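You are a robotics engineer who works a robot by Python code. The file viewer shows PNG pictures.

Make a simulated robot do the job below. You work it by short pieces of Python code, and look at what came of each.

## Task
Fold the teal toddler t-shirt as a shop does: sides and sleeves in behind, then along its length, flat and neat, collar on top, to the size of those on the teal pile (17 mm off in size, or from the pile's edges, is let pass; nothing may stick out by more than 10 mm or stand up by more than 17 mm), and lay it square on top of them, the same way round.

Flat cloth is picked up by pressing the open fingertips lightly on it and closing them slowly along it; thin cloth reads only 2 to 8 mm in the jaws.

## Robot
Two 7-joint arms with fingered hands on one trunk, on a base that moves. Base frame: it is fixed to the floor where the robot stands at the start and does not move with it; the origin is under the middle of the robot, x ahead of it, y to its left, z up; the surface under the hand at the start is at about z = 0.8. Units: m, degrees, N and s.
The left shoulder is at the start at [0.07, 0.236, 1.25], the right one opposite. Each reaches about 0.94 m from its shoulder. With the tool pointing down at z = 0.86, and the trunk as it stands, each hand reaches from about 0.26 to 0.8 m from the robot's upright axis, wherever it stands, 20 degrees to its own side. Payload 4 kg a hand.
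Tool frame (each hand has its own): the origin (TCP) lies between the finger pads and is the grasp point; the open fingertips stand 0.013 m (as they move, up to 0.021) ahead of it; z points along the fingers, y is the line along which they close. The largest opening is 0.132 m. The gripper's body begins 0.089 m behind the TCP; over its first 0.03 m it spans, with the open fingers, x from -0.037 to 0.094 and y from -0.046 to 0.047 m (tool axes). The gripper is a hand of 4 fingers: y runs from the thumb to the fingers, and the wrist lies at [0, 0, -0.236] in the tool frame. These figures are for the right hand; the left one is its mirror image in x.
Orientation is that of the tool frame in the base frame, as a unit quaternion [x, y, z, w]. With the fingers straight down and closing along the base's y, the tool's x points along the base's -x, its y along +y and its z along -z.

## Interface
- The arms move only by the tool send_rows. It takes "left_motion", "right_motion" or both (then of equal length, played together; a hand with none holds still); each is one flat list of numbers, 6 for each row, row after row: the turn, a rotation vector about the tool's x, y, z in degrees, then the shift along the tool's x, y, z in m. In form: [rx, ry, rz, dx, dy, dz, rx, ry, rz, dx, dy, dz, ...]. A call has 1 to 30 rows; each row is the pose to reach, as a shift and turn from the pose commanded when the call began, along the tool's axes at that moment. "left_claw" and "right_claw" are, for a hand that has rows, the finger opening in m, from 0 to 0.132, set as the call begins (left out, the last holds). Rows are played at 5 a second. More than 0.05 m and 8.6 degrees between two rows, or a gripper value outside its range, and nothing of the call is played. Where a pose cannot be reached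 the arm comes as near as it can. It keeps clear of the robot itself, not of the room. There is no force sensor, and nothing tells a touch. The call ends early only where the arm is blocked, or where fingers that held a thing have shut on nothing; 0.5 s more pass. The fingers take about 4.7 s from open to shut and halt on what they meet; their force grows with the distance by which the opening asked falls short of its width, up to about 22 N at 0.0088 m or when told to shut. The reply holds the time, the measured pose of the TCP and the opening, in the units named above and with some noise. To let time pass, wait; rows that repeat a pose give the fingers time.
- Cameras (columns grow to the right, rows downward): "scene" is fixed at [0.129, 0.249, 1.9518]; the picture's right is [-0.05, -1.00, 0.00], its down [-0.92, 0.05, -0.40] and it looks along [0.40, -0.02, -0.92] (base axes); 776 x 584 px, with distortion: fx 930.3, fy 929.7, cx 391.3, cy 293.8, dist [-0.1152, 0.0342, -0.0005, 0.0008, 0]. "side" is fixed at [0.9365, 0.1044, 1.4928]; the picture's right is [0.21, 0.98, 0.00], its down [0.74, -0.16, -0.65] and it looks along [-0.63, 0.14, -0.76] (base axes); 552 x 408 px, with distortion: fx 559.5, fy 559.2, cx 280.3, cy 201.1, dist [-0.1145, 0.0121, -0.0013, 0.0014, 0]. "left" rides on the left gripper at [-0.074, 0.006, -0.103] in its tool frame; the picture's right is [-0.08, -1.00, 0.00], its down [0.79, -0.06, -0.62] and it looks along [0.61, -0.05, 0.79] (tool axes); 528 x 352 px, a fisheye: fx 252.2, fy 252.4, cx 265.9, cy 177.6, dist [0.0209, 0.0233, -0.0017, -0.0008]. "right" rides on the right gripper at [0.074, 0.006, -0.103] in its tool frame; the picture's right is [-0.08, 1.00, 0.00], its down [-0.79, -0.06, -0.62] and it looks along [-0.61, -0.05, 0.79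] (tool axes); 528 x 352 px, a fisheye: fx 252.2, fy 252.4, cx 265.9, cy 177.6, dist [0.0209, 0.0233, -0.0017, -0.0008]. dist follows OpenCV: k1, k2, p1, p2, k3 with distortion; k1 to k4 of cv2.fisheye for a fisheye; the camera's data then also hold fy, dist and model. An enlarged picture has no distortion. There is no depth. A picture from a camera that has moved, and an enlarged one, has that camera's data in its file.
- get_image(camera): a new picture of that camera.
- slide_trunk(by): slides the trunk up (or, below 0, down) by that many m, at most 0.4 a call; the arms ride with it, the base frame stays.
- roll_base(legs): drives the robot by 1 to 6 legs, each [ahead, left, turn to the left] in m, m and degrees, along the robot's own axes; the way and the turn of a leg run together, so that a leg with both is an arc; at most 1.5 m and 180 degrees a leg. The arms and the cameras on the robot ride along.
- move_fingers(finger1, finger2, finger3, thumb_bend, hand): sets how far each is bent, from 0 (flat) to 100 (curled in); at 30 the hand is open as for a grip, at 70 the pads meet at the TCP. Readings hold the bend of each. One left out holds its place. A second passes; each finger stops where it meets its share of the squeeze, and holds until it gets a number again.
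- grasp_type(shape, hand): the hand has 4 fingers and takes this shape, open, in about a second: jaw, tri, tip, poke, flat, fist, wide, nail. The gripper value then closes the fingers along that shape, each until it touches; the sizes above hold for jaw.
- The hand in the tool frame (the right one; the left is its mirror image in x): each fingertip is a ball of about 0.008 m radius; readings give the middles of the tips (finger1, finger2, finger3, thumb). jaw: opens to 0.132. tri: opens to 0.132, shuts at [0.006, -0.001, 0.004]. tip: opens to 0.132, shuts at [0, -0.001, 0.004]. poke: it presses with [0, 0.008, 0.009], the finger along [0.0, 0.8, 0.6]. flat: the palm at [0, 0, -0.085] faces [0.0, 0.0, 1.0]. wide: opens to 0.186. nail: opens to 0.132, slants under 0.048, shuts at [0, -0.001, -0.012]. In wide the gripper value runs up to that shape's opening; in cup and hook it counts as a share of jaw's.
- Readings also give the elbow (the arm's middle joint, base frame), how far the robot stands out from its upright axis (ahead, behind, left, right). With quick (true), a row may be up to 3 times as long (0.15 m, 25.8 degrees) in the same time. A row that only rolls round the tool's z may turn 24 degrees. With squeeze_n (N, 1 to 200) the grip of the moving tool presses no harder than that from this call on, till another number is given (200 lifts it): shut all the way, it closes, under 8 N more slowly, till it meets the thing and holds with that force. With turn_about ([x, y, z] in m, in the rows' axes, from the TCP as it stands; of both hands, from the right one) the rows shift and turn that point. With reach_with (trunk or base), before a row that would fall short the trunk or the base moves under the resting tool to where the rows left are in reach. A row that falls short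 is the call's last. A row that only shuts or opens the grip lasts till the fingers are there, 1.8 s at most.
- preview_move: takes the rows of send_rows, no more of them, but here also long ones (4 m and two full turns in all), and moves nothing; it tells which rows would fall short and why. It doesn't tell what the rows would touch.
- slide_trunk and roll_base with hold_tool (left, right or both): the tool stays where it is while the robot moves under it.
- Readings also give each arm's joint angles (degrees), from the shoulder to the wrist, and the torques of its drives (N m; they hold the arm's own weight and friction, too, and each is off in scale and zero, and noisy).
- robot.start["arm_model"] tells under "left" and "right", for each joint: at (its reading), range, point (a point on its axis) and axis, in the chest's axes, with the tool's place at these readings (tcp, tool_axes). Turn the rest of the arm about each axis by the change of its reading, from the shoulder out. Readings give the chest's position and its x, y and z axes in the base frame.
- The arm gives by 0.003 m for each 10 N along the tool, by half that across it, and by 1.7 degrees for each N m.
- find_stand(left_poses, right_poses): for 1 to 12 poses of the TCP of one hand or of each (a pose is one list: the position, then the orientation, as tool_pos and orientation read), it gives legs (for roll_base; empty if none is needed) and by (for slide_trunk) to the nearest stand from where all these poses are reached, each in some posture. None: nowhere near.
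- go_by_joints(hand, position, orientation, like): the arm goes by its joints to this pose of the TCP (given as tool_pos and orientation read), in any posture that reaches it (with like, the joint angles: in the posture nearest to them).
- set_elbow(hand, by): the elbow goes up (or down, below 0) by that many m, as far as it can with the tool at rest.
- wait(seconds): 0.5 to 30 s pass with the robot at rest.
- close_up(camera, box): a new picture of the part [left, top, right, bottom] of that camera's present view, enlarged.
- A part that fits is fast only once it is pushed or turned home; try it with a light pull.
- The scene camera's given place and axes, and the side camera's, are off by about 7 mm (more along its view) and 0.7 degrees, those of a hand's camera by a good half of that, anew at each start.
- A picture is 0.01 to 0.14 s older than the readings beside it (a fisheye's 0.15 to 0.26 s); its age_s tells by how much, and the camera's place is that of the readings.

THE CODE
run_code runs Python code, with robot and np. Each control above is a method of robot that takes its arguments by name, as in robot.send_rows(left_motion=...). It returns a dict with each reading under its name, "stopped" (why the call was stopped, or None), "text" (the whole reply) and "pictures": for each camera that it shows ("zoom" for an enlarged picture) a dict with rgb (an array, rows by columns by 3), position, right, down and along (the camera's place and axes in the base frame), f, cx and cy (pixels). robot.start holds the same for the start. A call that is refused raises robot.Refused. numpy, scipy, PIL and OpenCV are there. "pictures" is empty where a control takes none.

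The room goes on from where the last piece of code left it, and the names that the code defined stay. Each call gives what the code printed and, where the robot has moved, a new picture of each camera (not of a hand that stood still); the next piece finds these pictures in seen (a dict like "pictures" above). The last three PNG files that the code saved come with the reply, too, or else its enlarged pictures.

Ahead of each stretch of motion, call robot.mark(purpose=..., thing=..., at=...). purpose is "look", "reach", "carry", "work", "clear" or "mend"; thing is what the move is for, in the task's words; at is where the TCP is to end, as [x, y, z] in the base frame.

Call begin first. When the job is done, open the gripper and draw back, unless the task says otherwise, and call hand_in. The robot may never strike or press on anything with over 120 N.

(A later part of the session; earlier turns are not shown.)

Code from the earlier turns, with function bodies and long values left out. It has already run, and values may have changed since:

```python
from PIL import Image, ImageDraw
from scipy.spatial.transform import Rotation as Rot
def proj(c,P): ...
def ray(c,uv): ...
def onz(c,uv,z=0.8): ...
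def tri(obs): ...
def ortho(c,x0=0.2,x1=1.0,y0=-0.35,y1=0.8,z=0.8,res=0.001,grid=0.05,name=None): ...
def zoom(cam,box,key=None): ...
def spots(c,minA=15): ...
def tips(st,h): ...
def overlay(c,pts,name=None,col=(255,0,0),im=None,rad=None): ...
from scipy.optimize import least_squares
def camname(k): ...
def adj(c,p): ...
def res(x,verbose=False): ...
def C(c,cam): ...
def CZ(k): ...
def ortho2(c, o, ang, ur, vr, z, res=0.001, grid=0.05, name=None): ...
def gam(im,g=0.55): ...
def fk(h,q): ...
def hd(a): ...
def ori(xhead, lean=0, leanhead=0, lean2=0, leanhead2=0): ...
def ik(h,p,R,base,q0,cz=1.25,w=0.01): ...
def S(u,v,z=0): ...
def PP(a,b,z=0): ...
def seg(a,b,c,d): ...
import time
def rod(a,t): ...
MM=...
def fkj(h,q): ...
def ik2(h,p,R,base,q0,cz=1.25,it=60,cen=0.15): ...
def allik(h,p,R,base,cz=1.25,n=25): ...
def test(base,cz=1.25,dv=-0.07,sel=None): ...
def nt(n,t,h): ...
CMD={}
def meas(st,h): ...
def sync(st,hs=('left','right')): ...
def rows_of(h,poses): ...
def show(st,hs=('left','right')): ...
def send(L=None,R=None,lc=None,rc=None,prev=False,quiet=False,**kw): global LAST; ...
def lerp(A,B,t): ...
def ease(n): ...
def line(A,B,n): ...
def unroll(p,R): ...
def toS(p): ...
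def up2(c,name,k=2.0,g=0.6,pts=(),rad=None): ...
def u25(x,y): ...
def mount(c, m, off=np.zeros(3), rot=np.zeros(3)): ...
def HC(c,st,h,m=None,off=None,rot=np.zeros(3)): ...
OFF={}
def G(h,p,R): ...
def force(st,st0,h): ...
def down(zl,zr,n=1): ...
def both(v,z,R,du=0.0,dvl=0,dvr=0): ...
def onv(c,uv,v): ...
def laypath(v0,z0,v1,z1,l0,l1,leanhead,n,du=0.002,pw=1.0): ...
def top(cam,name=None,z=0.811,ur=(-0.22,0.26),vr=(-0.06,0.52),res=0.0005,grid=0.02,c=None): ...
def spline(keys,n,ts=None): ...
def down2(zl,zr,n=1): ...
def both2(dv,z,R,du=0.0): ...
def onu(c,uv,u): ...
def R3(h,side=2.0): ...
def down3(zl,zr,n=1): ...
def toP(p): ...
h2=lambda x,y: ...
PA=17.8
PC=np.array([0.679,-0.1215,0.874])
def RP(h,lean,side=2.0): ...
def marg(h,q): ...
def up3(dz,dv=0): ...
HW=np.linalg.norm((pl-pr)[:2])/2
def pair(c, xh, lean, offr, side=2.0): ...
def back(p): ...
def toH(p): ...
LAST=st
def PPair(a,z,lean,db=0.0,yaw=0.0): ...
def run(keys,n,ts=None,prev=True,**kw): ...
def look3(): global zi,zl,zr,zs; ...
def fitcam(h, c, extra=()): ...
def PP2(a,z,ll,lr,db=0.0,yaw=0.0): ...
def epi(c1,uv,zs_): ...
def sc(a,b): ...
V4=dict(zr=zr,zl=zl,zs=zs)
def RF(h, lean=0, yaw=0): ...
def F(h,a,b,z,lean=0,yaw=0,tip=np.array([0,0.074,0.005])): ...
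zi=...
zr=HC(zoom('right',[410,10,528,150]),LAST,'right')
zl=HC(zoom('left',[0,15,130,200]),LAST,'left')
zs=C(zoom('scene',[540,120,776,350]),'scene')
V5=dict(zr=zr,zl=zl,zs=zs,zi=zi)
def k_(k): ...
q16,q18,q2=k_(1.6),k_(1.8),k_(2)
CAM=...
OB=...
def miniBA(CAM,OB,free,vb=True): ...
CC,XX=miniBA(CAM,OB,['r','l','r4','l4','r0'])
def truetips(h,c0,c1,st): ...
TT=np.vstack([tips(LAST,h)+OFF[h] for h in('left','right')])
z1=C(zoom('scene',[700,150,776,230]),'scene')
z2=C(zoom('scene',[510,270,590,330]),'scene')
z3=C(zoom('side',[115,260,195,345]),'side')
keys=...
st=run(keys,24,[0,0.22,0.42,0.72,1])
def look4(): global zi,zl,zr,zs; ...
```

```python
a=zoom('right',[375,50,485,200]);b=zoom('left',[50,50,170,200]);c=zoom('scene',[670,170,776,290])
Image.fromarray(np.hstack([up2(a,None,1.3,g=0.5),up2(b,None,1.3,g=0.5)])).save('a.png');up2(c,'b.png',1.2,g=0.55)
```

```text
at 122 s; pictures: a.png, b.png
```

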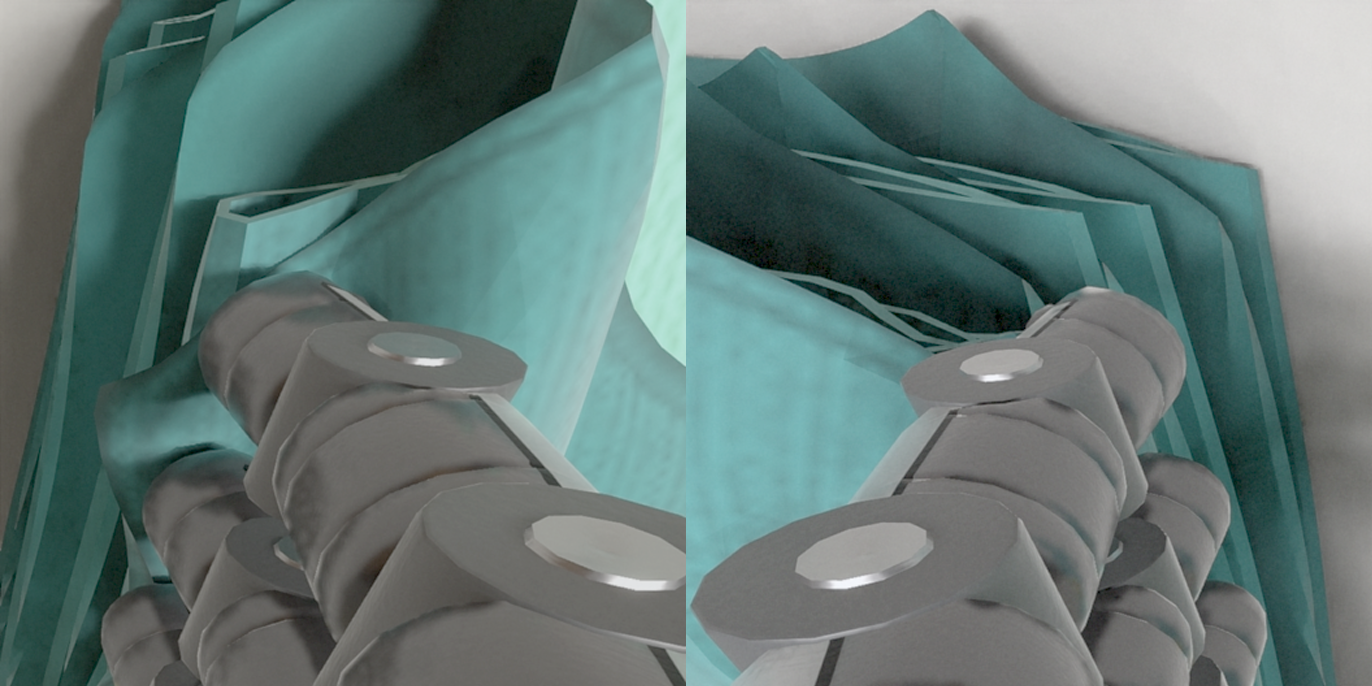

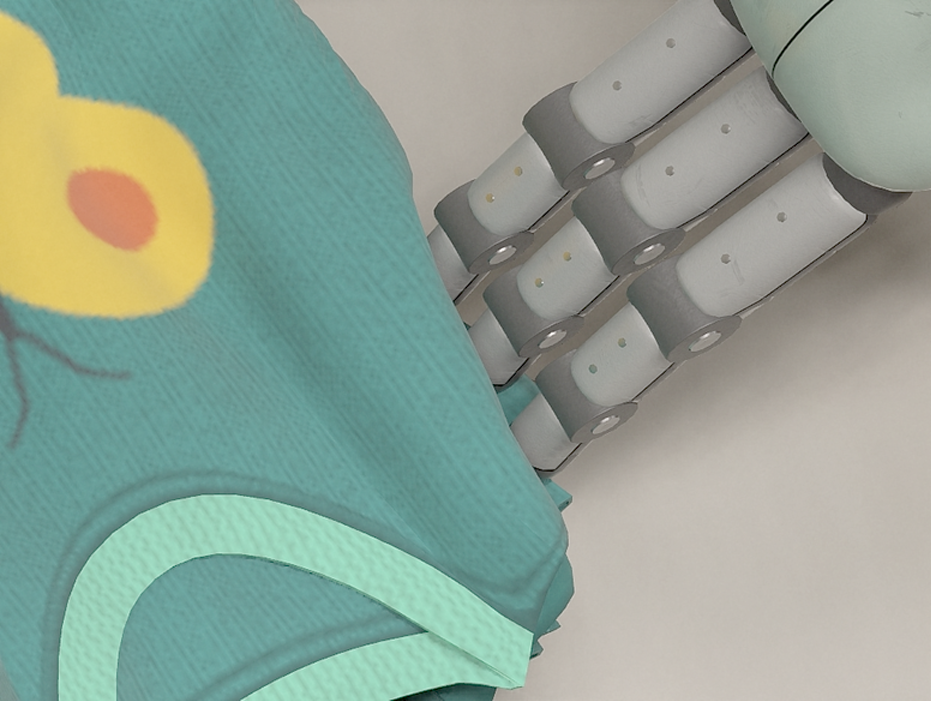

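```python
keys=[(F('left',-0.053,-0.120,-0.003),F('right',-0.031,0.115,0.010)),(F('left',-0.053,-0.170,0.0),F('right',-0.031,0.150,0.005))]
robot.mark(purpose='clear',thing='folded teal t-shirt, side edges',at=[float(v) for v in keys[-1][1][0]])
st=run(keys,10)
if st is not None: look4()
```

```text
t 124.9 stopped None
left [0.5498 0.0949 0.8803] err mm [-2.5  0.8  0.5] deg [-0.   0.1  0.3] open 0.1318 q [107.1, 44.2, -123.4, 128.2, -65.7, -3.2, 80.2] 
    tq [12.73, -1.52, 5.56, 0.0, -0.03, 0.12, -0.12] bend [30.0, 30.0, 29.0, 30.0] tipz [0.0056 0.0049 0.0062 0.0025]
right [ 0.7212 -0.3399  0.8884] err mm [-0.5  1.9  0.2] deg [ 0.2  0.  -0.2] open 0.1321 q [110.2, 49.8, -125.8, 122.8, -66.0, 0.1, 69.1] 
    tq [14.66, -1.95, 7.37, 0.83, 0.28, 0.09, 0.04] bend [30.0, 30.0, 29.0, 30.0] tipz [0.0062 0.0045 0.0064 0.004 ]
at 125 s; pictures: scene, right, left, side, c.png, a.png, b.png
```

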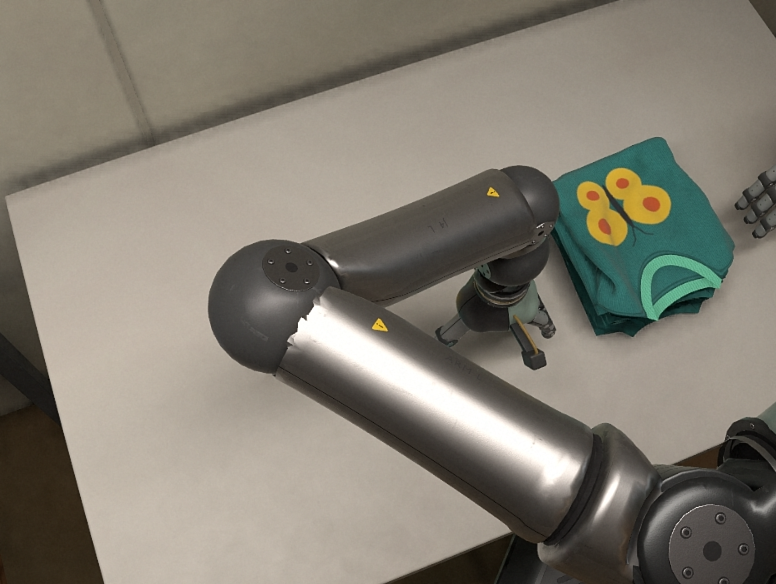

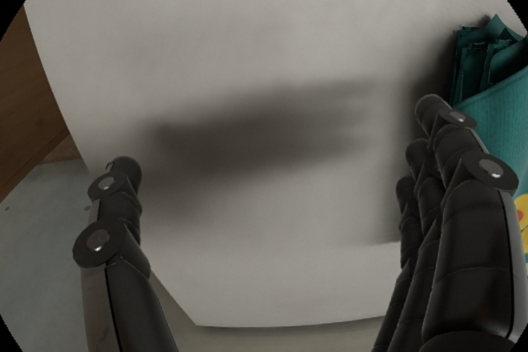

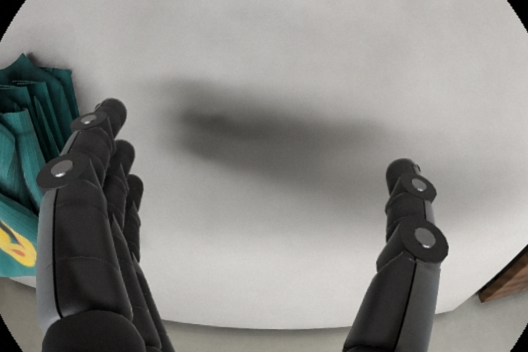

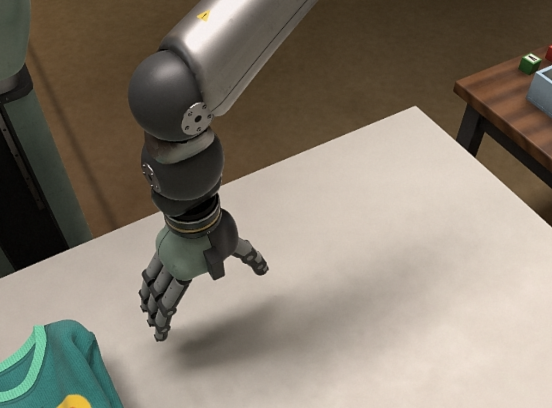

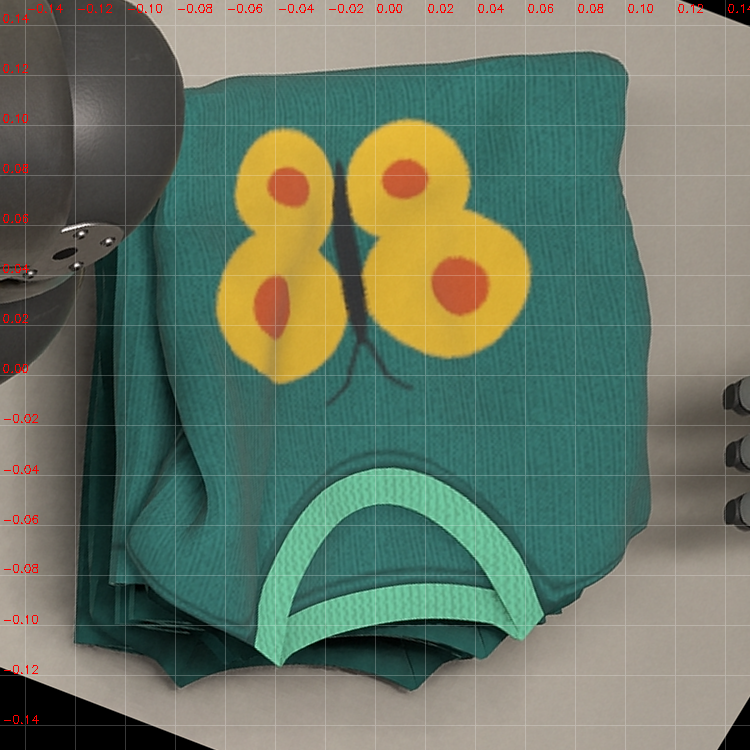

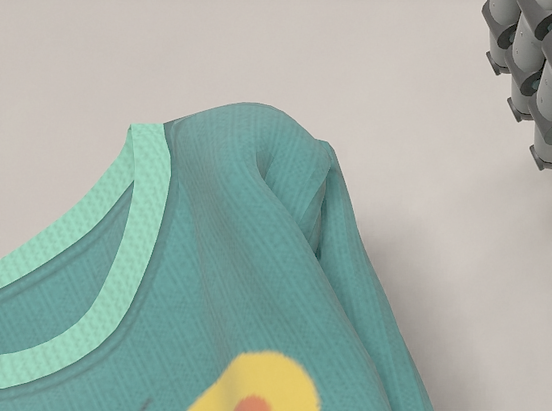

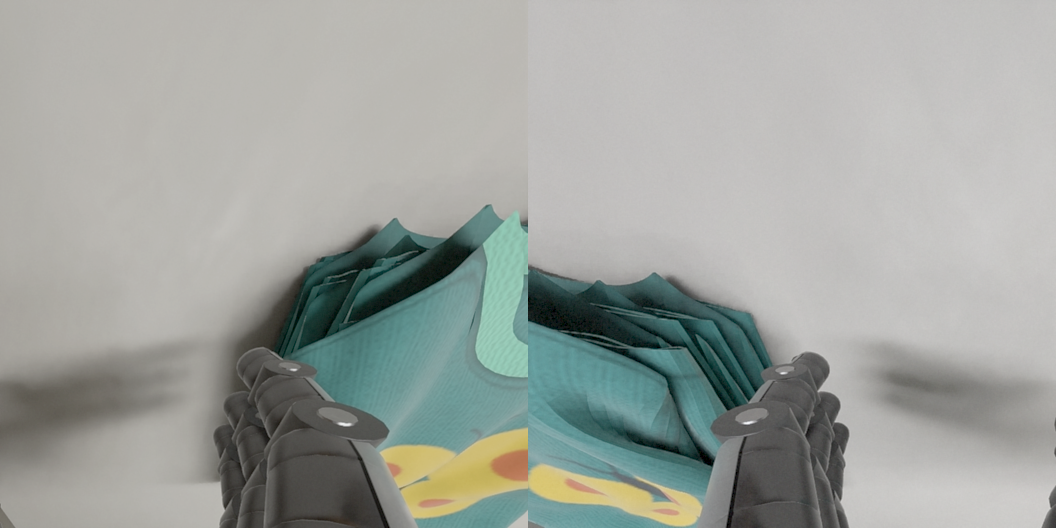

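```python
def NT(n,t,z=0): return n*hd(18)+t*hd(108)+[0,0,0.804+z]
def pr_(c,xh,lean,hw=0.065,side=4.0):
    return (np.array(c)-hw*hd(xh),ori(xh,lean,xh+90,side,xh+180)),(np.array(c)+hw*hd(xh),ori(xh,lean,xh+90,side,xh))
def chk(seq,base,cz,ql=None,qr=None,vb=True):
    ql=np.array([120,25,-115,110,-62,25,-20.]) if ql is None else ql;qr=np.array([120,25,-115,110,-62,25,20.]) if qr is None else qr;out=[]
    for nm,(a,b) in seq:
        ql,e1,_,A=ik2('left',*a,base,ql,cz);qr,e2,_,B=ik2('right',*b,base,qr,cz);m=min(marg('left',ql),marg('right',qr));cl=seg(A[3],A[5],B[3],B[5]);out.append((round(m),round(max(e1,e2))))
        if vb: print('%-10s'%nm,np.round(ql),np.round(qr),'err %.0f %.0f marg %.0f clr %.3f'%(e1,e2,m,cl))
    return out
for ch in(-72,-55,-40):
  end=NT(0.66,-0.10,0.02);d=hd(ch)
  seq=[('',pr_(end-d*s_+[0,0,z],ch-90,l)) for s_,z,l in[(0.48,0.45,0),(0.36,0.34,5),(0.24,0.22,10),(0.12,0.11,15),(0,0,15)]]
  print('collar heading',ch,'hem at n,t',[(round((end-0.42*d)@hd(18),2),round((end-0.42*d)@hd(108),2))])
  for b in[(0.15,-0.1,18),(0.15,0.05,0),(0.15,0.05,18),(0.1,0.05,-10),(0.1,-0.05,10)]:
    print('  ',b,[chk(seq,nt(*b),cz,vb=False) for cz in(1.3,1.44)])
```

```text
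collar heading -72 hem at n,t [(np.float64(0.66), np.float64(0.32))]
   (0.15, -0.1, 18) [[(1, 206), (1, 138), (3, 0), (14, 0), (1, 3)], [(1, 275), (1, 75), (2, 0), (14, 0), (1, 27)]]
   (0.15, 0.05, 0) [[(1, 175), (1, 81), (7, 0), (14, 0), (1, 5)], [(1, 231), (1, 115), (6, 0), (15, 0), (1, 62)]]
   (0.15, 0.05, 18) [[(1, 103), (2, 0), (15, 0), (1, 4), (1, 74)], [(1, 126), (3, 0), (17, 0), (1, 19), (1, 88)]]
   (0.1, 0.05, -10) [[(1, 233), (1, 168), (1, 48), (11, 0), (1, 2)], [(1, 281), (1, 149), (1, 76), (10, 0), (1, 51)]]
   (0.1, -0.05, 10) [[(1, 236), (1, 150), (1, 3), (11, 0), (1, 14)], [(1, 284), (1, 136), (1, 5), (12, 0), (1, 74)]]
collar heading -55 hem at n,t [(np.float64(0.54), np.float64(0.3))]
   (0.15, -0.1, 18) [[(1, 171), (1, 81), (9, 0), (15, 0), (1, 0)], [(1, 217), (1, 104), (8, 0), (16, 0), (1, 54)]]
   (0.15, 0.05, 0) [[(1, 136), (1, 21), (14, 0), (16, 0), (1, 2)], [(1, 149), (1, 52), (13, 0), (17, 0), (1, 54)]]
   (0.15, 0.05, 18) [[(1, 44), (12, 0), (18, 0), (6, 0), (1, 79)], [(1, 83), (9, 0), (19, 0), (1, 4), (1, 60)]]
   (0.1, 0.05, -10) [[(1, 206), (1, 90), (2, 0), (13, 0), (2, 0)], [(1, 192), (1, 110), (1, 0), (14, 0), (1, 45)]]
   (0.1, -0.05, 10) [[(1, 169), (1, 88), (8, 0), (13, 0), (1, 34)], [(1, 214), (1, 105), (7, 0), (14, 0), (1, 78)]]
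collar heading -40 hem at n,t [(np.float64(0.44), np.float64(0.26))]
   (0.15, -0.1, 18) [[(1, 133), (1, 21), (14, 0), (16, 0), (6, 0)], [(1, 149), (1, 54), (13, 0), (18, 0), (1, 45)]]
   (0.15, 0.05, 0) [[(1, 132), (1, 0), (16, 0), (18, 0), (8, 0)], [(1, 89), (1, 6), (19, 0), (19, 0), (1, 43)]]
   (0.15, 0.05, 18) [[(1, 37), (15, 0), (13, 0), (11, 0), (1, 126)], [(1, 14), (11, 0), (20, 0), (7, 0), (1, 66)]]
   (0.1, 0.05, -10) [[(1, 172), (1, 42), (8, 0), (15, 0), (11, 0)], [(1, 140), (1, 46), (8, 0), (16, 0), (1, 37)]]
   (0.1, -0.05, 10) [[(1, 134), (1, 4), (13, 0), (15, 0), (1, 25)], [(1, 133), (1, 42), (14, 0), (17, 0), (1, 69)]]
at 125 s; pictures: none, as the robot has not moved
```

```python
B1=LAST['robot x, y, heading'];print(B1)
seq=[('approach',pr_(PP(-0.115,0.01,0.03),PA-90,-35,0.069,3)),('grip',pr_(PP(-0.073,0.01,0.018),PA-90,-35,0.069,3)),('mid',pr_(PP(-0.03,0.01,0.22),PA-90,-15,0.069,3)),('top',pr_(PP(-0.07,0.01,0.43),PA-90,-10,0.069,3))]
for cz in(1.25,1.42): print(cz);chk(seq,B1,cz)
def layout(ch,n,t):
    d=hd(ch);e=hd(ch+90);o=NT(n,t)-0.448*d
    return lambda u,v,z=0: o+u*d+v*e+[0,0,z]
def stages(ch,n,t):
    W=layout(ch,n,t);o=lambda l=0,lh=0:ori(ch,l,lh)
    return {'lay':[('',pr_(W(u,0,z),ch-90,l)) for u,z,l in[(0.02,0.46,0),(0.10,0.34,8),(0.22,0.22,12),(0.33,0.11,12),(0.43,0.02,12)]],
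    'near':[('',((W(0.02,v1,z1),o()),(W(0.335,v2,z2),o()))) for v1,z1,v2,z2 in[(-0.15,.012,-0.235,.012),(-0.09,.06,-0.09,.15),(-0.04,.025,0.05,.025)]],
    'far':[('',((W(0.02,v1,z1),o()),(W(0.335,v2,z2),o()))) for v1,z1,v2,z2 in[(0.15,.012,0.235,.012),(0.09,.06,0.09,.15),(0.04,.025,-0.05,.025)]],
    'len':[('',pr_(W(u,0,z),ch-90,l)) for u,z,l in[(0.41,0.012,0),(0.34,0.14,0),(0.22,0.2,0),(0.10,0.14,-8),(0.03,0.03,-15)]],
    'pick':[('',pr_(W(u,0,z),ch-90,l)) for u,z,l in[(0.195,0.012,0)]]}
t0=time.time()
for ch,n,t in[(-40,0.75,-0.09),(-50,0.72,-0.11)]:
    sg=stages(ch,n,t);print('layout',ch,n,t)
    for k,cands,czs in[('lay',[(0.15,0.02,0),(0.15,0.08,-10),(0.2,0.05,-5),(0.15,0.1,0)],(1.42,)),('len',[(0.15,0.02,0),(0.15,0.08,-10),(0.2,0.05,-5),(0.15,0.1,0)],(1.30,)),('near',[(0.10,-0.02,25),(0.15,0.02,15),(0.1,0.05,10)],(1.30,)),('far',[(0.22,0.0,30),(0.22,0.05,20),(0.25,0.0,35)],(1.30,))]:
        for b in cands: print('  ',k,b,[chk(sg[k],nt(*b),cz,vb=False) for cz in czs])
print(time.time()-t0)
```

```text
[0.2366, -0.2277, 17.8]
1.25
approach   [ 113.  -22. -123.  142.  -80.  -32.   74.] [ 105.  -11. -131.  143.  -83.  -41.   68.] err 0 38 marg 1 clr 0.135
grip       [ 112.  -15. -128.  136.  -72.  -36.   59.] [ 102.    5. -129.  143.  -83.  -47.   52.] err 0 9 marg 1 clr 0.157
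mid        [ 139.   17. -112.  127.  -59.   18.   19.] [ 142.   31. -117.  134.  -61.   17.   11.] err 0 0 marg 10 clr 0.163
top        [ 161.   18. -108.  108.  -68.   56.    4.] [ 166.   28. -114.  114.  -73.   56.   -6.] err 0 0 marg 4 clr 0.163
1.42
approach   [  77.  -15. -140.  116.  -83.  -57.   58.] [  76.   -2. -144.  124.  -83.  -69.   56.] err 0 0 marg 1 clr 0.163
grip       [  71.    3. -128.  111.  -74.  -65.   27.] [  74.   22. -135.  121.  -43.  -72.   -6.] err 0 0 marg 10 clr 0.163
mid        [ 113.   12. -119.  125.  -60.   -9.   19.] [ 113.   28. -122.  133.  -61.  -13.   10.] err 0 0 marg 11 clr 0.163
top        [ 144.   20. -107.  128.  -59.   30.   21.] [ 147.   33. -113.  135.  -62.   30.   13.] err 0 0 marg 9 clr 0.163
layout -40 0.75 -0.09
   lay (0.15, 0.02, 0) [[(1, 82), (1, 12), (14, 0), (19, 0), (1, 49)]]
   lay (0.15, 0.08, -10) [[(1, 78), (1, 16), (10, 0), (12, 0), (1, 37)]]
   lay (0.2, 0.05, -5) [[(1, 74), (1, 3), (15, 0), (21, 0), (1, 6)]]
   lay (0.15, 0.1, 0) [[(1, 2), (10, 0), (18, 0), (16, 0), (1, 84)]]
   len (0.15, 0.02, 0) [[(19, 0), (17, 0), (6, 0), (1, 40), (1, 30)]]
   len (0.15, 0.08, -10) [[(12, 0), (13, 0), (5, 0), (1, 38), (1, 14)]]
   len (0.2, 0.05, -5) [[(21, 0), (18, 0), (7, 0), (1, 40), (1, 12)]]
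   len (0.15, 0.1, 0) [[(22, 0), (23, 0), (18, 0), (1, 6), (1, 39)]]
   near (0.1, -0.02, 25) [[(17, 0), (19, 0), (15, 0)]]
   near (0.15, 0.02, 15) [[(6, 0), (5, 0), (12, 0)]]
   near (0.1, 0.05, 10) [[(10, 0), (9, 0), (1, 7)]]
   far (0.22, 0.0, 30) [[(1, 25), (1, 95), (1, 130)]]
   far (0.22, 0.05, 20) [[(1, 22), (21, 0), (18, 0)]]
   far (0.25, 0.0, 35) [[(17, 0), (23, 0), (23, 0)]]
layout -50 0.72 -0.11
   lay (0.15, 0.02, 0) [[(1, 115), (1, 39), (13, 0), (18, 0), (1, 45)]]
   lay (0.15, 0.08, -10) [[(1, 100), (1, 36), (10, 0), (17, 0), (1, 37)]]
   lay (0.2, 0.05, -5) [[(1, 89), (1, 28), (15, 0), (20, 0), (1, 6)]]
   lay (0.15, 0.1, 0) [[(1, 35), (6, 0), (17, 0), (15, 0), (1, 85)]]
   len (0.15, 0.02, 0) [[(23, 0), (18, 0), (4, 0), (1, 51), (1, 56)]]
   len (0.15, 0.08, -10) [[(17, 0), (14, 0), (3, 0), (1, 50), (1, 44)]]
   len (0.2, 0.05, -5) [[(24, 0), (19, 0), (6, 0), (1, 50), (1, 36)]]
   len (0.15, 0.1, 0) [[(18, 0), (23, 0), (16, 0), (1, 16), (1, 50)]]
   near (0.1, -0.02, 25) [[(20, 0), (22, 0), (21, 0)]]
   near (0.15, 0.02, 15) [[(8, 0), (9, 0), (17, 0)]]
   near (0.1, 0.05, 10) [[(12, 0), (14, 0), (1, 0)]]
   far (0.22, 0.0, 30) [[(1, 5), (1, 110), (1, 140)]]
   far (0.22, 0.05, 20) [[(1, 26), (22, 0), (23, 0)]]
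   far (0.25, 0.0, 35) [[(24, 0), (23, 0), (23, 0)]]
2.2964305877685547
at 125 s; pictures: none, as the robot has not moved
```

```python
import time
from PIL import Image
p1=robot.get_image(camera='scene')['pictures']['scene']
p2=robot.get_image(camera='side')['pictures']['side']
Image.fromarray(p1['rgb']).resize((1164,876),Image.LANCZOS).save('s1.png')
Image.fromarray(p2['rgb']).resize((1104,816),Image.LANCZOS).save('s2.png')
```

```text
at 125 s; pictures: s1.png, s2.png
```

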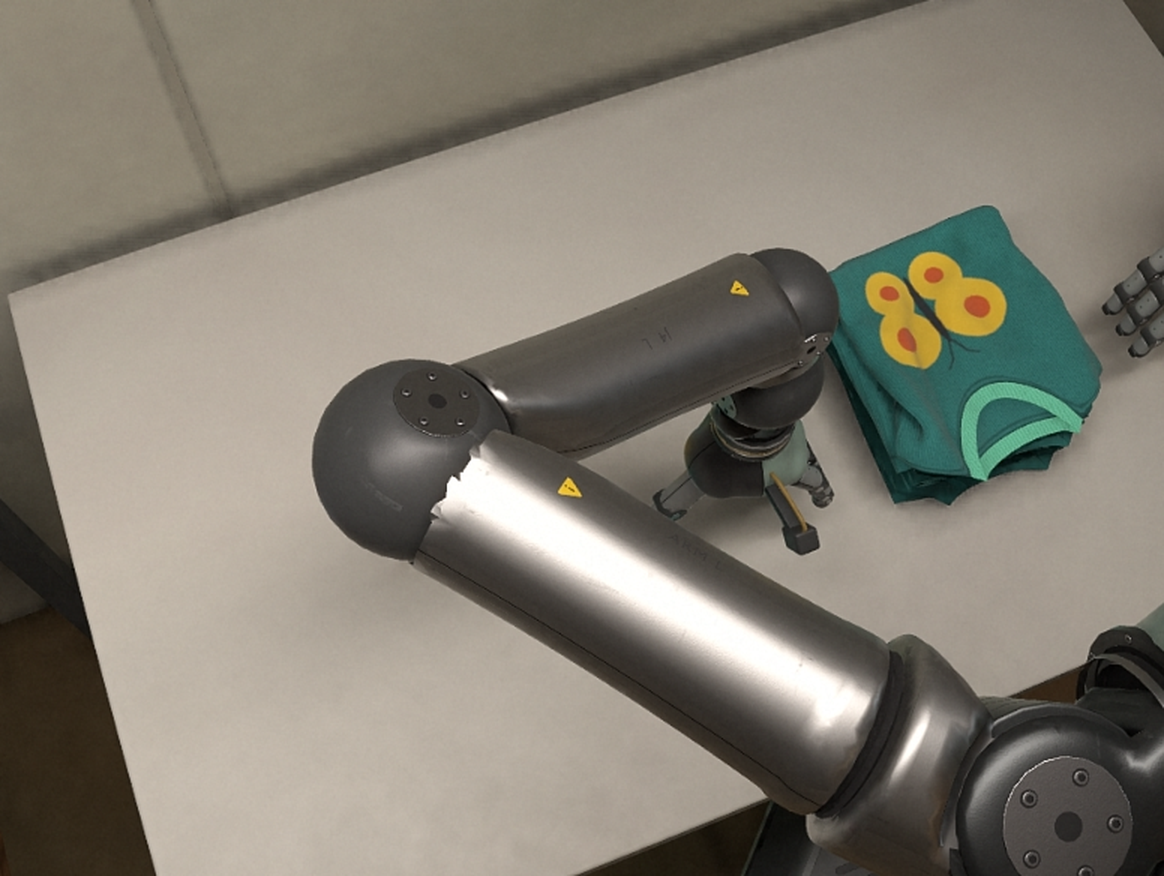

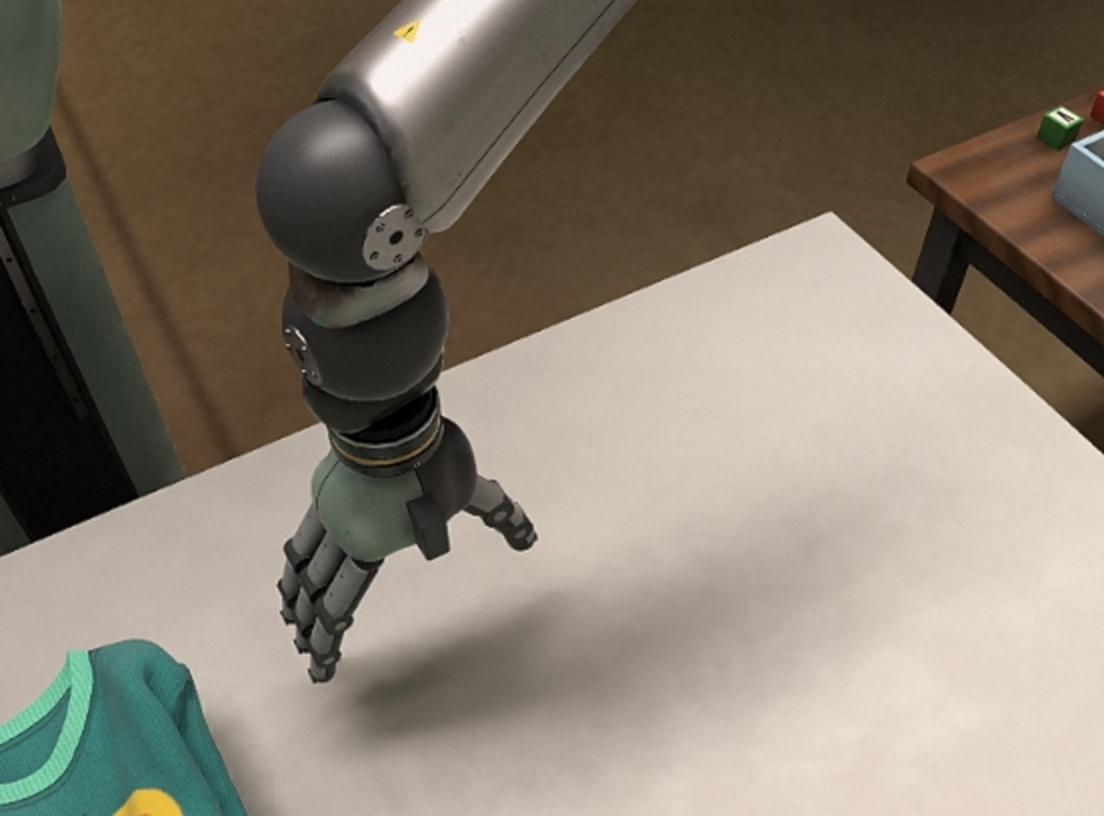

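```python
zs=C(zoom('scene',[540,120,776,350]),'scene');zi=C(zoom('side',[0,290,160,408]),'side')
pr=robot.get_image(camera='right')['pictures']['right'];pl=robot.get_image(camera='left')['pictures']['left']
ortho2(zs,PC,PA,(-0.15,0.15),(-0.15,0.15),0.886,res=0.0004,grid=0.02,name='c.png');Image.fromarray(gam(zi['rgb'])).save('a.png')
Image.fromarray(np.hstack([gam(pl['rgb']),gam(pr['rgb'])])).resize((1584,528),Image.LANCZOS).save('b.png')
print(PC,PA,OFF,HW)
```

```text
[ 0.679  -0.1215  0.874 ] 17.8 {'right': array([-0.0038, -0.0024, -0.0042]), 'left': array([ 0.0017,  0.0005, -0.0008])} 0.06849999999999998
at 125 s; pictures: c.png, a.png, b.png
```

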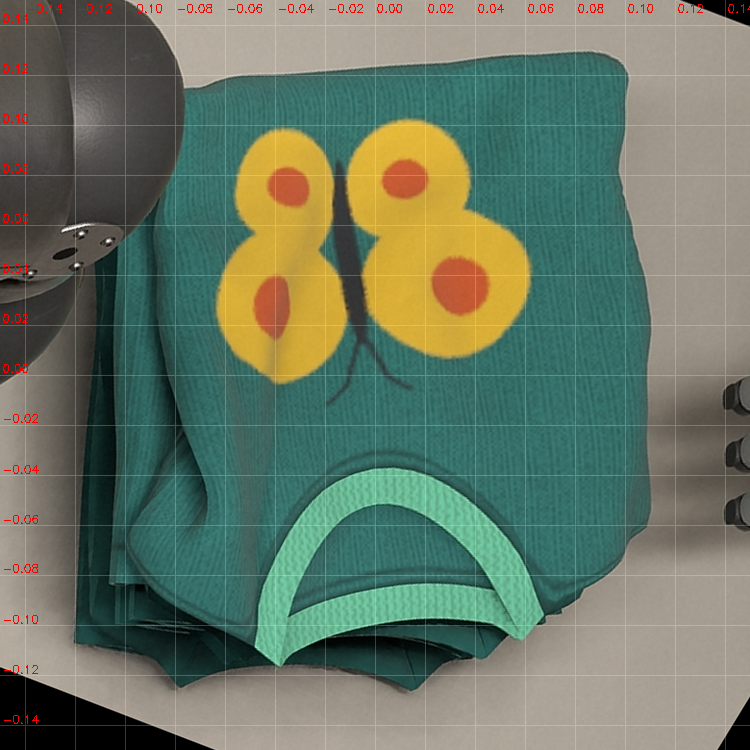

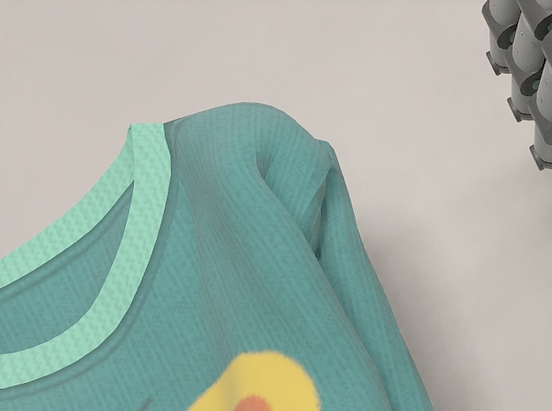

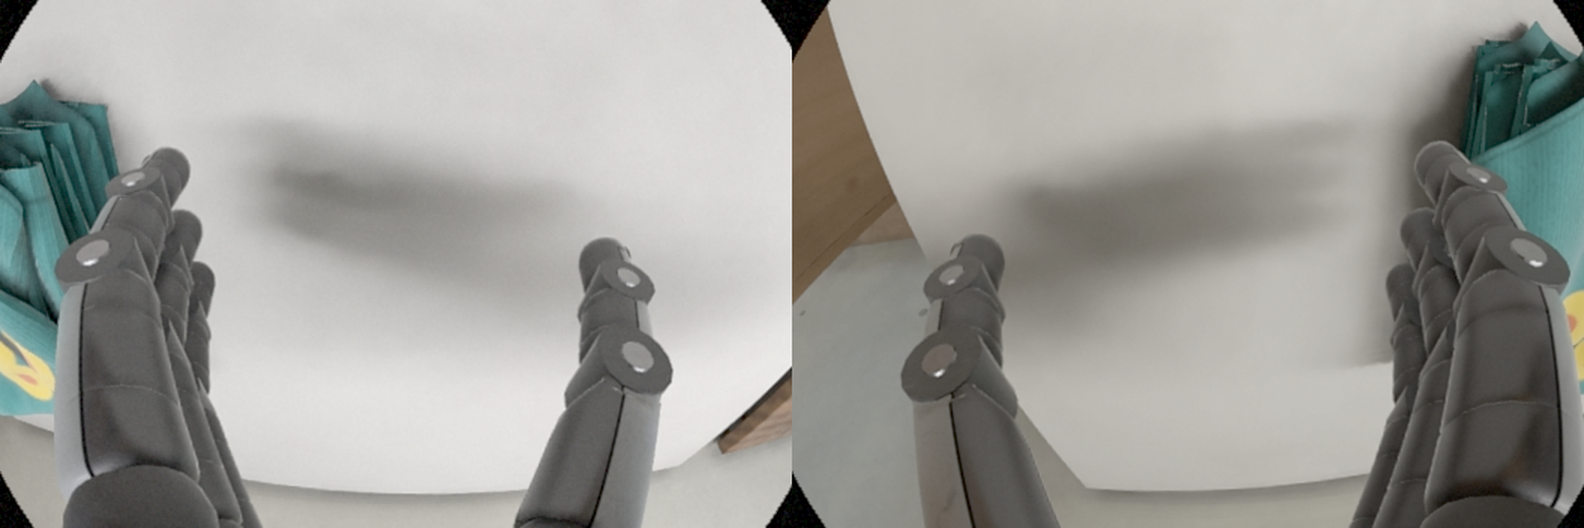

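```python
B0=(0.2366,-0.2277,17.8)
def SH(aL,aR,zL,zR,lean,bL=-0.058,bR=0.080,yaw=0,side=2.0):
    xh=PA-90+yaw
    return (PP(aL,bL,zL),ori(xh,lean,xh+90,side,xh+180)),(PP(aR,bR,zR),ori(xh,lean,xh+90,side,xh))
ql0=np.array(LAST['left_joint angles']);qr0=np.array(LAST['right_joint angles'])
for cz in(1.36,1.42):
    print(cz)
    seq=[('pre',SH(-0.115,-0.11,0.05,0.05,-35)),('grip',SH(-0.075,-0.07,0.015,0.012,-35)),('l1',SH(-0.05,-0.05,0.12,0.12,-35)),('l2',SH(0.03,0.03,0.25,0.25,-35)),('l3',SH(0.03,0.03,0.36,0.36,-35)),('l4',SH(0.0,0.0,0.46,0.46,-35))]
    chk(seq,B0,cz)
print(MM['left']['rg'])
```

```text
1.36
pre        [  94.  -22. -135.  129.  -83.  -44.   69.] [  94.  -16. -146.  138.  -83.  -55.   75.] err 2 1 marg 1 clr 0.155
grip       [  86.  -11. -134.  120.  -79.  -51.   50.] [  83.   10. -135.  127.  -75.  -64.   36.] err 0 0 marg 5 clr 0.155
l1         [ 110.  -11. -128.  132.  -71.  -36.   52.] [ 109.    3. -136.  141.  -68.  -47.   45.] err 0 0 marg 3 clr 0.155
l2         [ 130.    5. -122.  129.  -60.  -16.   28.] [ 128.   23. -125.  138.  -62.  -22.   18.] err 0 0 marg 6 clr 0.155
l3         [ 145.   12. -116.  129.  -59.    2.   23.] [ 146.   27. -121.  137.  -61.   -2.   14.] err 0 0 marg 7 clr 0.155
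l4         [ 154.   18. -106.  126.  -66.   17.   19.] [ 155.   32. -109.  134.  -69.   16.   11.] err 0 0 marg 10 clr 0.155
1.42
pre        [  82.  -20. -141.  119.  -83.  -52.   64.] [  81.   -6. -146.  127.  -83.  -64.   61.] err 0 1 marg 1 clr 0.155
grip       [  71.    0. -129.  110.  -76.  -64.   30.] [  73.   22. -133.  119.  -45.  -72.   -5.] err 0 0 marg 8 clr 0.155
l1         [  96.   -9. -132.  124.  -74.  -45.   47.] [  95.    8. -135.  133.  -72.  -56.   37.] err 0 0 marg 10 clr 0.155
l2         [ 120.    3. -125.  127.  -62.  -25.   29.] [ 117.   22. -126.  135.  -63.  -33.   17.] err 0 0 marg 9 clr 0.155
l3         [ 137.    8. -119.  130.  -59.   -8.   27.] [ 137.   25. -123.  138.  -61.  -13.   17.] err 0 0 marg 6 clr 0.155
l4         [ 149.   15. -110.  131.  -63.    9.   25.] [ 151.   30. -114.  140.  -65.    7.   17.] err 0 0 marg 4 clr 0.155
[[ -66.  170.]
 [ -23.  147.]
 [-147.  147.]
 [   2.  144.]
 [ -84.   84.]
 [-115.  115.]
 [-172.  172.]]
at 125 s; pictures: none, as the robot has not moved
```

```python
for back in(0.08,0.14):
  for cz in(1.25,1.33):
    p=np.array(B0[:2])-back*hd(17.8)[:2];B=(p[0],p[1],17.8)
    print(back,cz)
    seq=[('pre',SH(-0.115,-0.11,0.05,0.05,-35)),('grip',SH(-0.075,-0.07,0.015,0.012,-35)),('l1',SH(-0.05,-0.05,0.12,0.12,-35)),('l2',SH(0.0,0.0,0.25,0.25,-30)),('l3',SH(0.0,0.0,0.36,0.36,-25)),('l4',SH(-0.02,-0.02,0.46,0.46,-20))]
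    chk(seq,B,cz)
```

```text
0.08 1.25
pre        [ 118.   -7. -126.  134.  -67.  -30.   47.] [ 116.   10. -132.  142.  -66.  -40.   37.] err 0 0 marg 2 clr 0.155
grip       [ 109.   -1. -127.  125.  -66.  -35.   34.] [ 104.   20. -128.  132.  -65.  -45.   18.] err 0 0 marg 12 clr 0.155
l1         [ 127.    4. -123.  129.  -60.  -19.   29.] [ 125.   22. -125.  137.  -62.  -26.   18.] err 0 0 marg 7 clr 0.155
l2         [ 140.   13. -119.  117.  -58.    7.   11.] [ 141.   27. -122.  124.  -60.    4.    2.] err 0 0 marg 20 clr 0.155
l3         [ 150.   13. -117.  104.  -62.   28.    1.] [ 152.   25. -121.  111.  -64.   27.   -7.] err 0 0 marg 18 clr 0.155
l4         [ 160.    8. -121.   90.  -66.   50.  -11.] [ 161.   19. -124.   96.  -70.   47.  -19.] err 0 0 marg 9 clr 0.155
0.08 1.33
pre        [ 100.   -7. -130.  125.  -72.  -42.   44.] [  98.   13. -133.  133.  -69.  -53.   30.] err 0 0 marg 11 clr 0.155
grip       [  92.    2. -128.  116.  -66.  -47.   24.] [  85.   27. -123.  123.  -60.  -57.    0.] err 0 0 marg 18 clr 0.155
l1         [ 112.    2. -126.  124.  -63.  -31.   28.] [ 108.   22. -126.  132.  -64.  -39.   15.] err 0 0 marg 12 clr 0.155
l2         [ 129.   11. -120.  118.  -58.   -5.   13.] [ 129.   27. -122.  126.  -60.   -9.    4.] err 0 0 marg 18 clr 0.155
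l3         [ 143.   13. -119.  111.  -58.   18.    6.] [ 145.   26. -122.  118.  -60.   15.   -2.] err 0 0 marg 24 clr 0.155
l4         [ 152.   13. -117.  101.  -63.   37.   -2.] [ 155.   24. -121.  108.  -65.   36.   -9.] err 0 0 marg 15 clr 0.155
0.14 1.25
pre        [ 114.    2. -126.  125.  -63.  -30.   29.] [ 111.   22. -126.  133.  -64.  -38.   15.] err 0 0 marg 11 clr 0.155
grip       [ 105.    7. -125.  116.  -62.  -34.   16.] [ 101.   27. -122.  123.  -60.  -41.    0.] err 0 0 marg 21 clr 0.155
l1         [ 121.    9. -123.  118.  -60.  -19.   15.] [ 120.   26. -123.  126.  -61.  -24.    4.] err 0 0 marg 18 clr 0.155
l2         [ 135.   12. -120.  105.  -58.    7.    1.] [ 136.   26. -122.  112.  -60.    5.   -7.] err 0 0 marg 24 clr 0.155
l3         [ 146.    9. -122.   92.  -60.   30.   -7.] [ 147.   21. -124.   99.  -63.   27.  -14.] err 0 0 marg 21 clr 0.155
l4         [ 154.    2. -127.   77.  -66.   51.  -19.] [ 156.   13. -128.   83.  -69.   48.  -26.] err 0 0 marg 14 clr 0.155
0.14 1.33
pre        [  99.    3. -128.  118.  -64.  -41.   23.] [  93.   25. -124.  125.  -62.  -50.    4.] err 0 0 marg 19 clr 0.155
grip       [  89.   10. -123.  108.  -60.  -45.    5.] [  86.   29. -121.  114.  -51.  -50.  -14.] err 0 0 marg 24 clr 0.155
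l1         [ 108.    9. -123.  114.  -61.  -30.   12.] [ 105.   27. -121.  121.  -60.  -36.   -1.] err 0 0 marg 23 clr 0.155
l2         [ 124.   12. -120.  106.  -59.   -4.    2.] [ 124.   26. -122.  113.  -59.   -7.   -6.] err 0 0 marg 25 clr 0.155
l3         [ 138.   11. -121.   99.  -58.   18.   -3.] [ 139.   24. -123.  106.  -60.   16.  -10.] err 0 0 marg 24 clr 0.155
l4         [ 148.    8. -123.   89.  -62.   39.   -9.] [ 150.   19. -125.   96.  -65.   36.  -17.] err 0 0 marg 19 clr 0.155
at 125 s; pictures: none, as the robot has not moved
```

```python
def GG(pr): return (G('left',*pr[0]),G('right',*pr[1]))
def ride(st0,st1):
    # carry the commanded poses along with base and trunk
    b0=st0['robot x, y, heading'];b1=st1['robot x, y, heading'];Rz=Rot.from_euler('z',b1[2]-b0[2],degrees=True)
    dz=st0['trunk travel left (down, up)'][1]-st1['trunk travel left (down, up)'][1]
    for h in CMD:
        p,R=CMD[h];CMD[h]=(Rz.apply(p-[b0[0],b0[1],0])+[b1[0],b1[1],dz],Rz*R)
        m=meas(st1,h);print(h,'cmd-meas',np.round((CMD[h][0]-m[0])*1000,1),np.round(np.degrees((CMD[h][1]*m[1].inv()).as_rotvec()),2))
pre=GG(SH(-0.122,-0.118,0.052,0.045,-35))
robot.mark(purpose='mend',thing='teal t-shirt',at=[float(x) for x in pre[0][0]])
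s0=LAST
st=robot.slide_trunk(by=0.08);show(st)
st=robot.roll_base(legs=[[-0.12,0,0]]);show(st);LAST=st
print(st['robot x, y, heading'],st['trunk travel left (down, up)'])
ride(s0,st)
sync(st)
L=spline([CMD['left'],pre[0]],16);R=spline([CMD['right'],pre[1]],16)
o=send(L,R,prev=True)
```

```text
t 126.4 stopped None
left [0.5504 0.0955 0.9601] err mm [-1.9  1.4 80.3] deg [-0.   0.1  0.3] open 0.1318 q [107.9, 44.0, -124.0, 128.3, -65.3, -2.8, 80.3] 
    tq [12.56, -1.67, 5.67, 0.12, 0.01, 0.14, -0.02] bend [30.0, 30.0, 29.0, 30.0] tipz [0.0056 0.0049 0.0062 0.0025]
right [ 0.7211 -0.3397  0.9679] err mm [-0.6  2.1 79.7] deg [ 0.1 -0.1 -0.2] open 0.1321 q [110.7, 49.7, -126.2, 123.0, -65.8, 0.3, 69.3] 
    tq [15.48, -1.04, 7.53, 0.96, 0.26, 0.21, 0.06] bend [30.0, 30.0, 29.0, 30.0] tipz [0.0062 0.0045 0.0064 0.004 ]
t 128.2 stopped None
left [0.4349 0.0582 0.9605] err mm [-117.4  -35.9   80.7] deg [-0.   0.   0.3] open 0.1318 q [107.9, 44.0, -124.0, 128.3, -65.3, -2.8, 80.3] 
    tq [11.83, -2.69, 5.43, -0.45, 0.27, 0.15, -0.12] bend [30.0, 30.0, 29.0, 30.0] tipz [0.0056 0.0049 0.0062 0.0025]
right [ 0.6057 -0.377   0.9684] err mm [-116.   -35.2   80.2] deg [ 0.1 -0.1 -0.2] open 0.1321 q [110.7, 49.6, -126.2, 123.0, -65.8, 0.4, 69.3] 
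    tq [14.55, -1.92, 7.35, 0.45, 0.41, 0.19, -0.03] bend [30.0, 30.0, 29.0, 30.0] tipz [0.0062 0.0045 0.0064 0.004 ]
[0.121, -0.2629, 17.7] [-0.808, 0.132]
left cmd-meas [ 2.3  0.2 -2.7] [ 0.   -0.   -0.36]
right cmd-meas [ 0.2 -0.9 -2.2] [-0.13  0.1   0.09]
every row is in reach
left fingertips at the last pose, as now bent (base frame): [[0.482, -0.1, 0.88], [0.489, -0.122, 0.88], [0.496, -0.144, 0.88], [0.605, -0.085, 0.968]]
right fingertips at the last pose, as now bent (base frame): [[0.548, -0.27, 0.875], [0.54, -0.248, 0.877], [0.533, -0.226, 0.877], [0.656, -0.211, 0.964]]
at 128 s; pictures: scene, right, left, side
```

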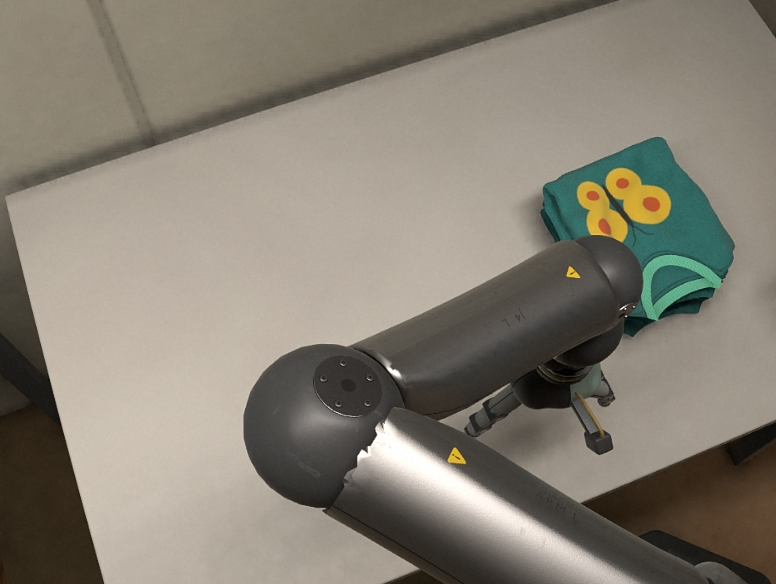

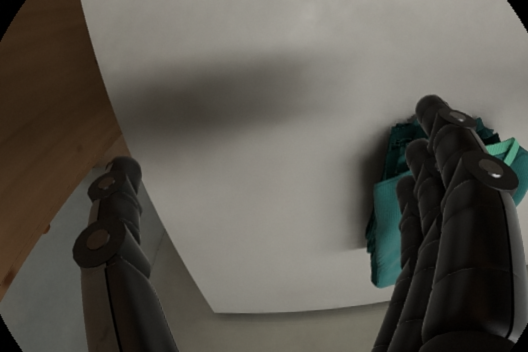

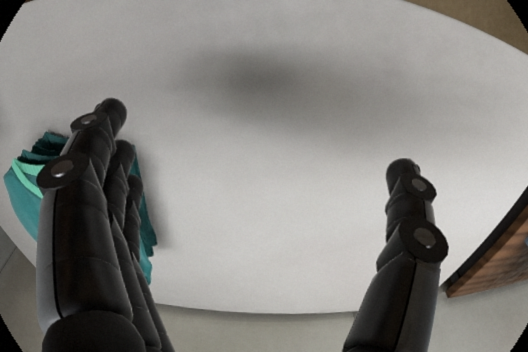

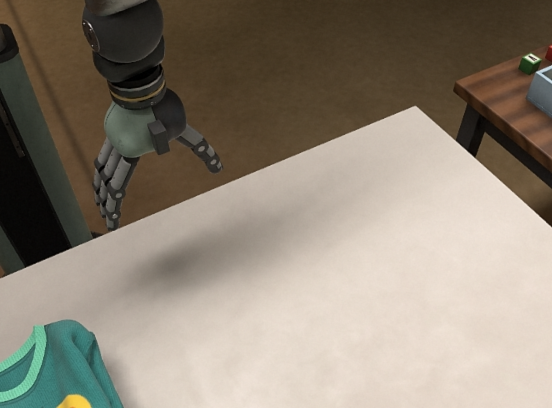

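```python
st=send(L,R,lc=0.05,rc=0.05)
def look5(boxl=[100,0,460,300],boxr=[70,0,430,300]):
    global zr,zl,zi,zs
    zr=HC(zoom('right',boxr),LAST,'right');zl=HC(zoom('left',boxl),LAST,'left');zi=C(zoom('side',[0,250,180,408]),'side');zs=C(zoom('scene',[540,120,776,350]),'scene')
    Image.fromarray(gam(zl['rgb'])).resize((zl['rgb'].shape[1]*2,zl['rgb'].shape[0]*2),Image.LANCZOS).save('a.png');Image.fromarray(gam(zr['rgb'])).resize((zr['rgb'].shape[1]*2,zr['rgb'].shape[0]*2),Image.LANCZOS).save('b.png');Image.fromarray(gam(zi['rgb'])).save('c.png')
look5()
print(zl['rgb'].shape,zr['rgb'].shape)
for h in CMD: print(h,np.round([toP(p+OFF[h]) for p in tips(st,h)],4))
```

```text
t 132.5 stopped None
left [ 0.5445 -0.104   0.9264] err mm [ 1.1  0.  -0.4] deg [ 0.1  0.1 -0.2] open 0.0499 q [101.8, -3.1, -129.7, 122.1, -67.3, -40.8, 34.8] 
    tq [13.08, 1.94, 4.52, 0.06, -0.77, -0.64, -0.08] bend [55.0, 55.0, 55.0, 55.0] tipz [0.0051 0.0047 0.0038 0.0028]
right [ 0.5948 -0.2311  0.9237] err mm [-0.1  0.2  0.5] deg [0.1 0.1 0.2] open 0.0505 q [96.2, 21.3, -127.9, 128.9, -64.1, -51.3, 13.7] 
    tq [15.64, 0.66, 6.35, 2.33, 0.07, -0.43, 0.03] bend [55.0, 55.0, 55.0, 54.0] tipz [0.0047 0.0055 0.005  0.0033]
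(528, 528, 3) (528, 528, 3)
left [[-0.1444 -0.0806  0.028 ]
 [-0.1455 -0.057   0.0288]
 [-0.1458 -0.035   0.0306]
 [-0.0915 -0.0576  0.0688]]
right [[-0.1422  0.1026  0.0218]
 [-0.1418  0.0797  0.0222]
 [-0.1431  0.0568  0.0229]
 [-0.0873  0.0794  0.0629]]
at 133 s; pictures: scene, right, left, side, a.png, b.png, c.png
```

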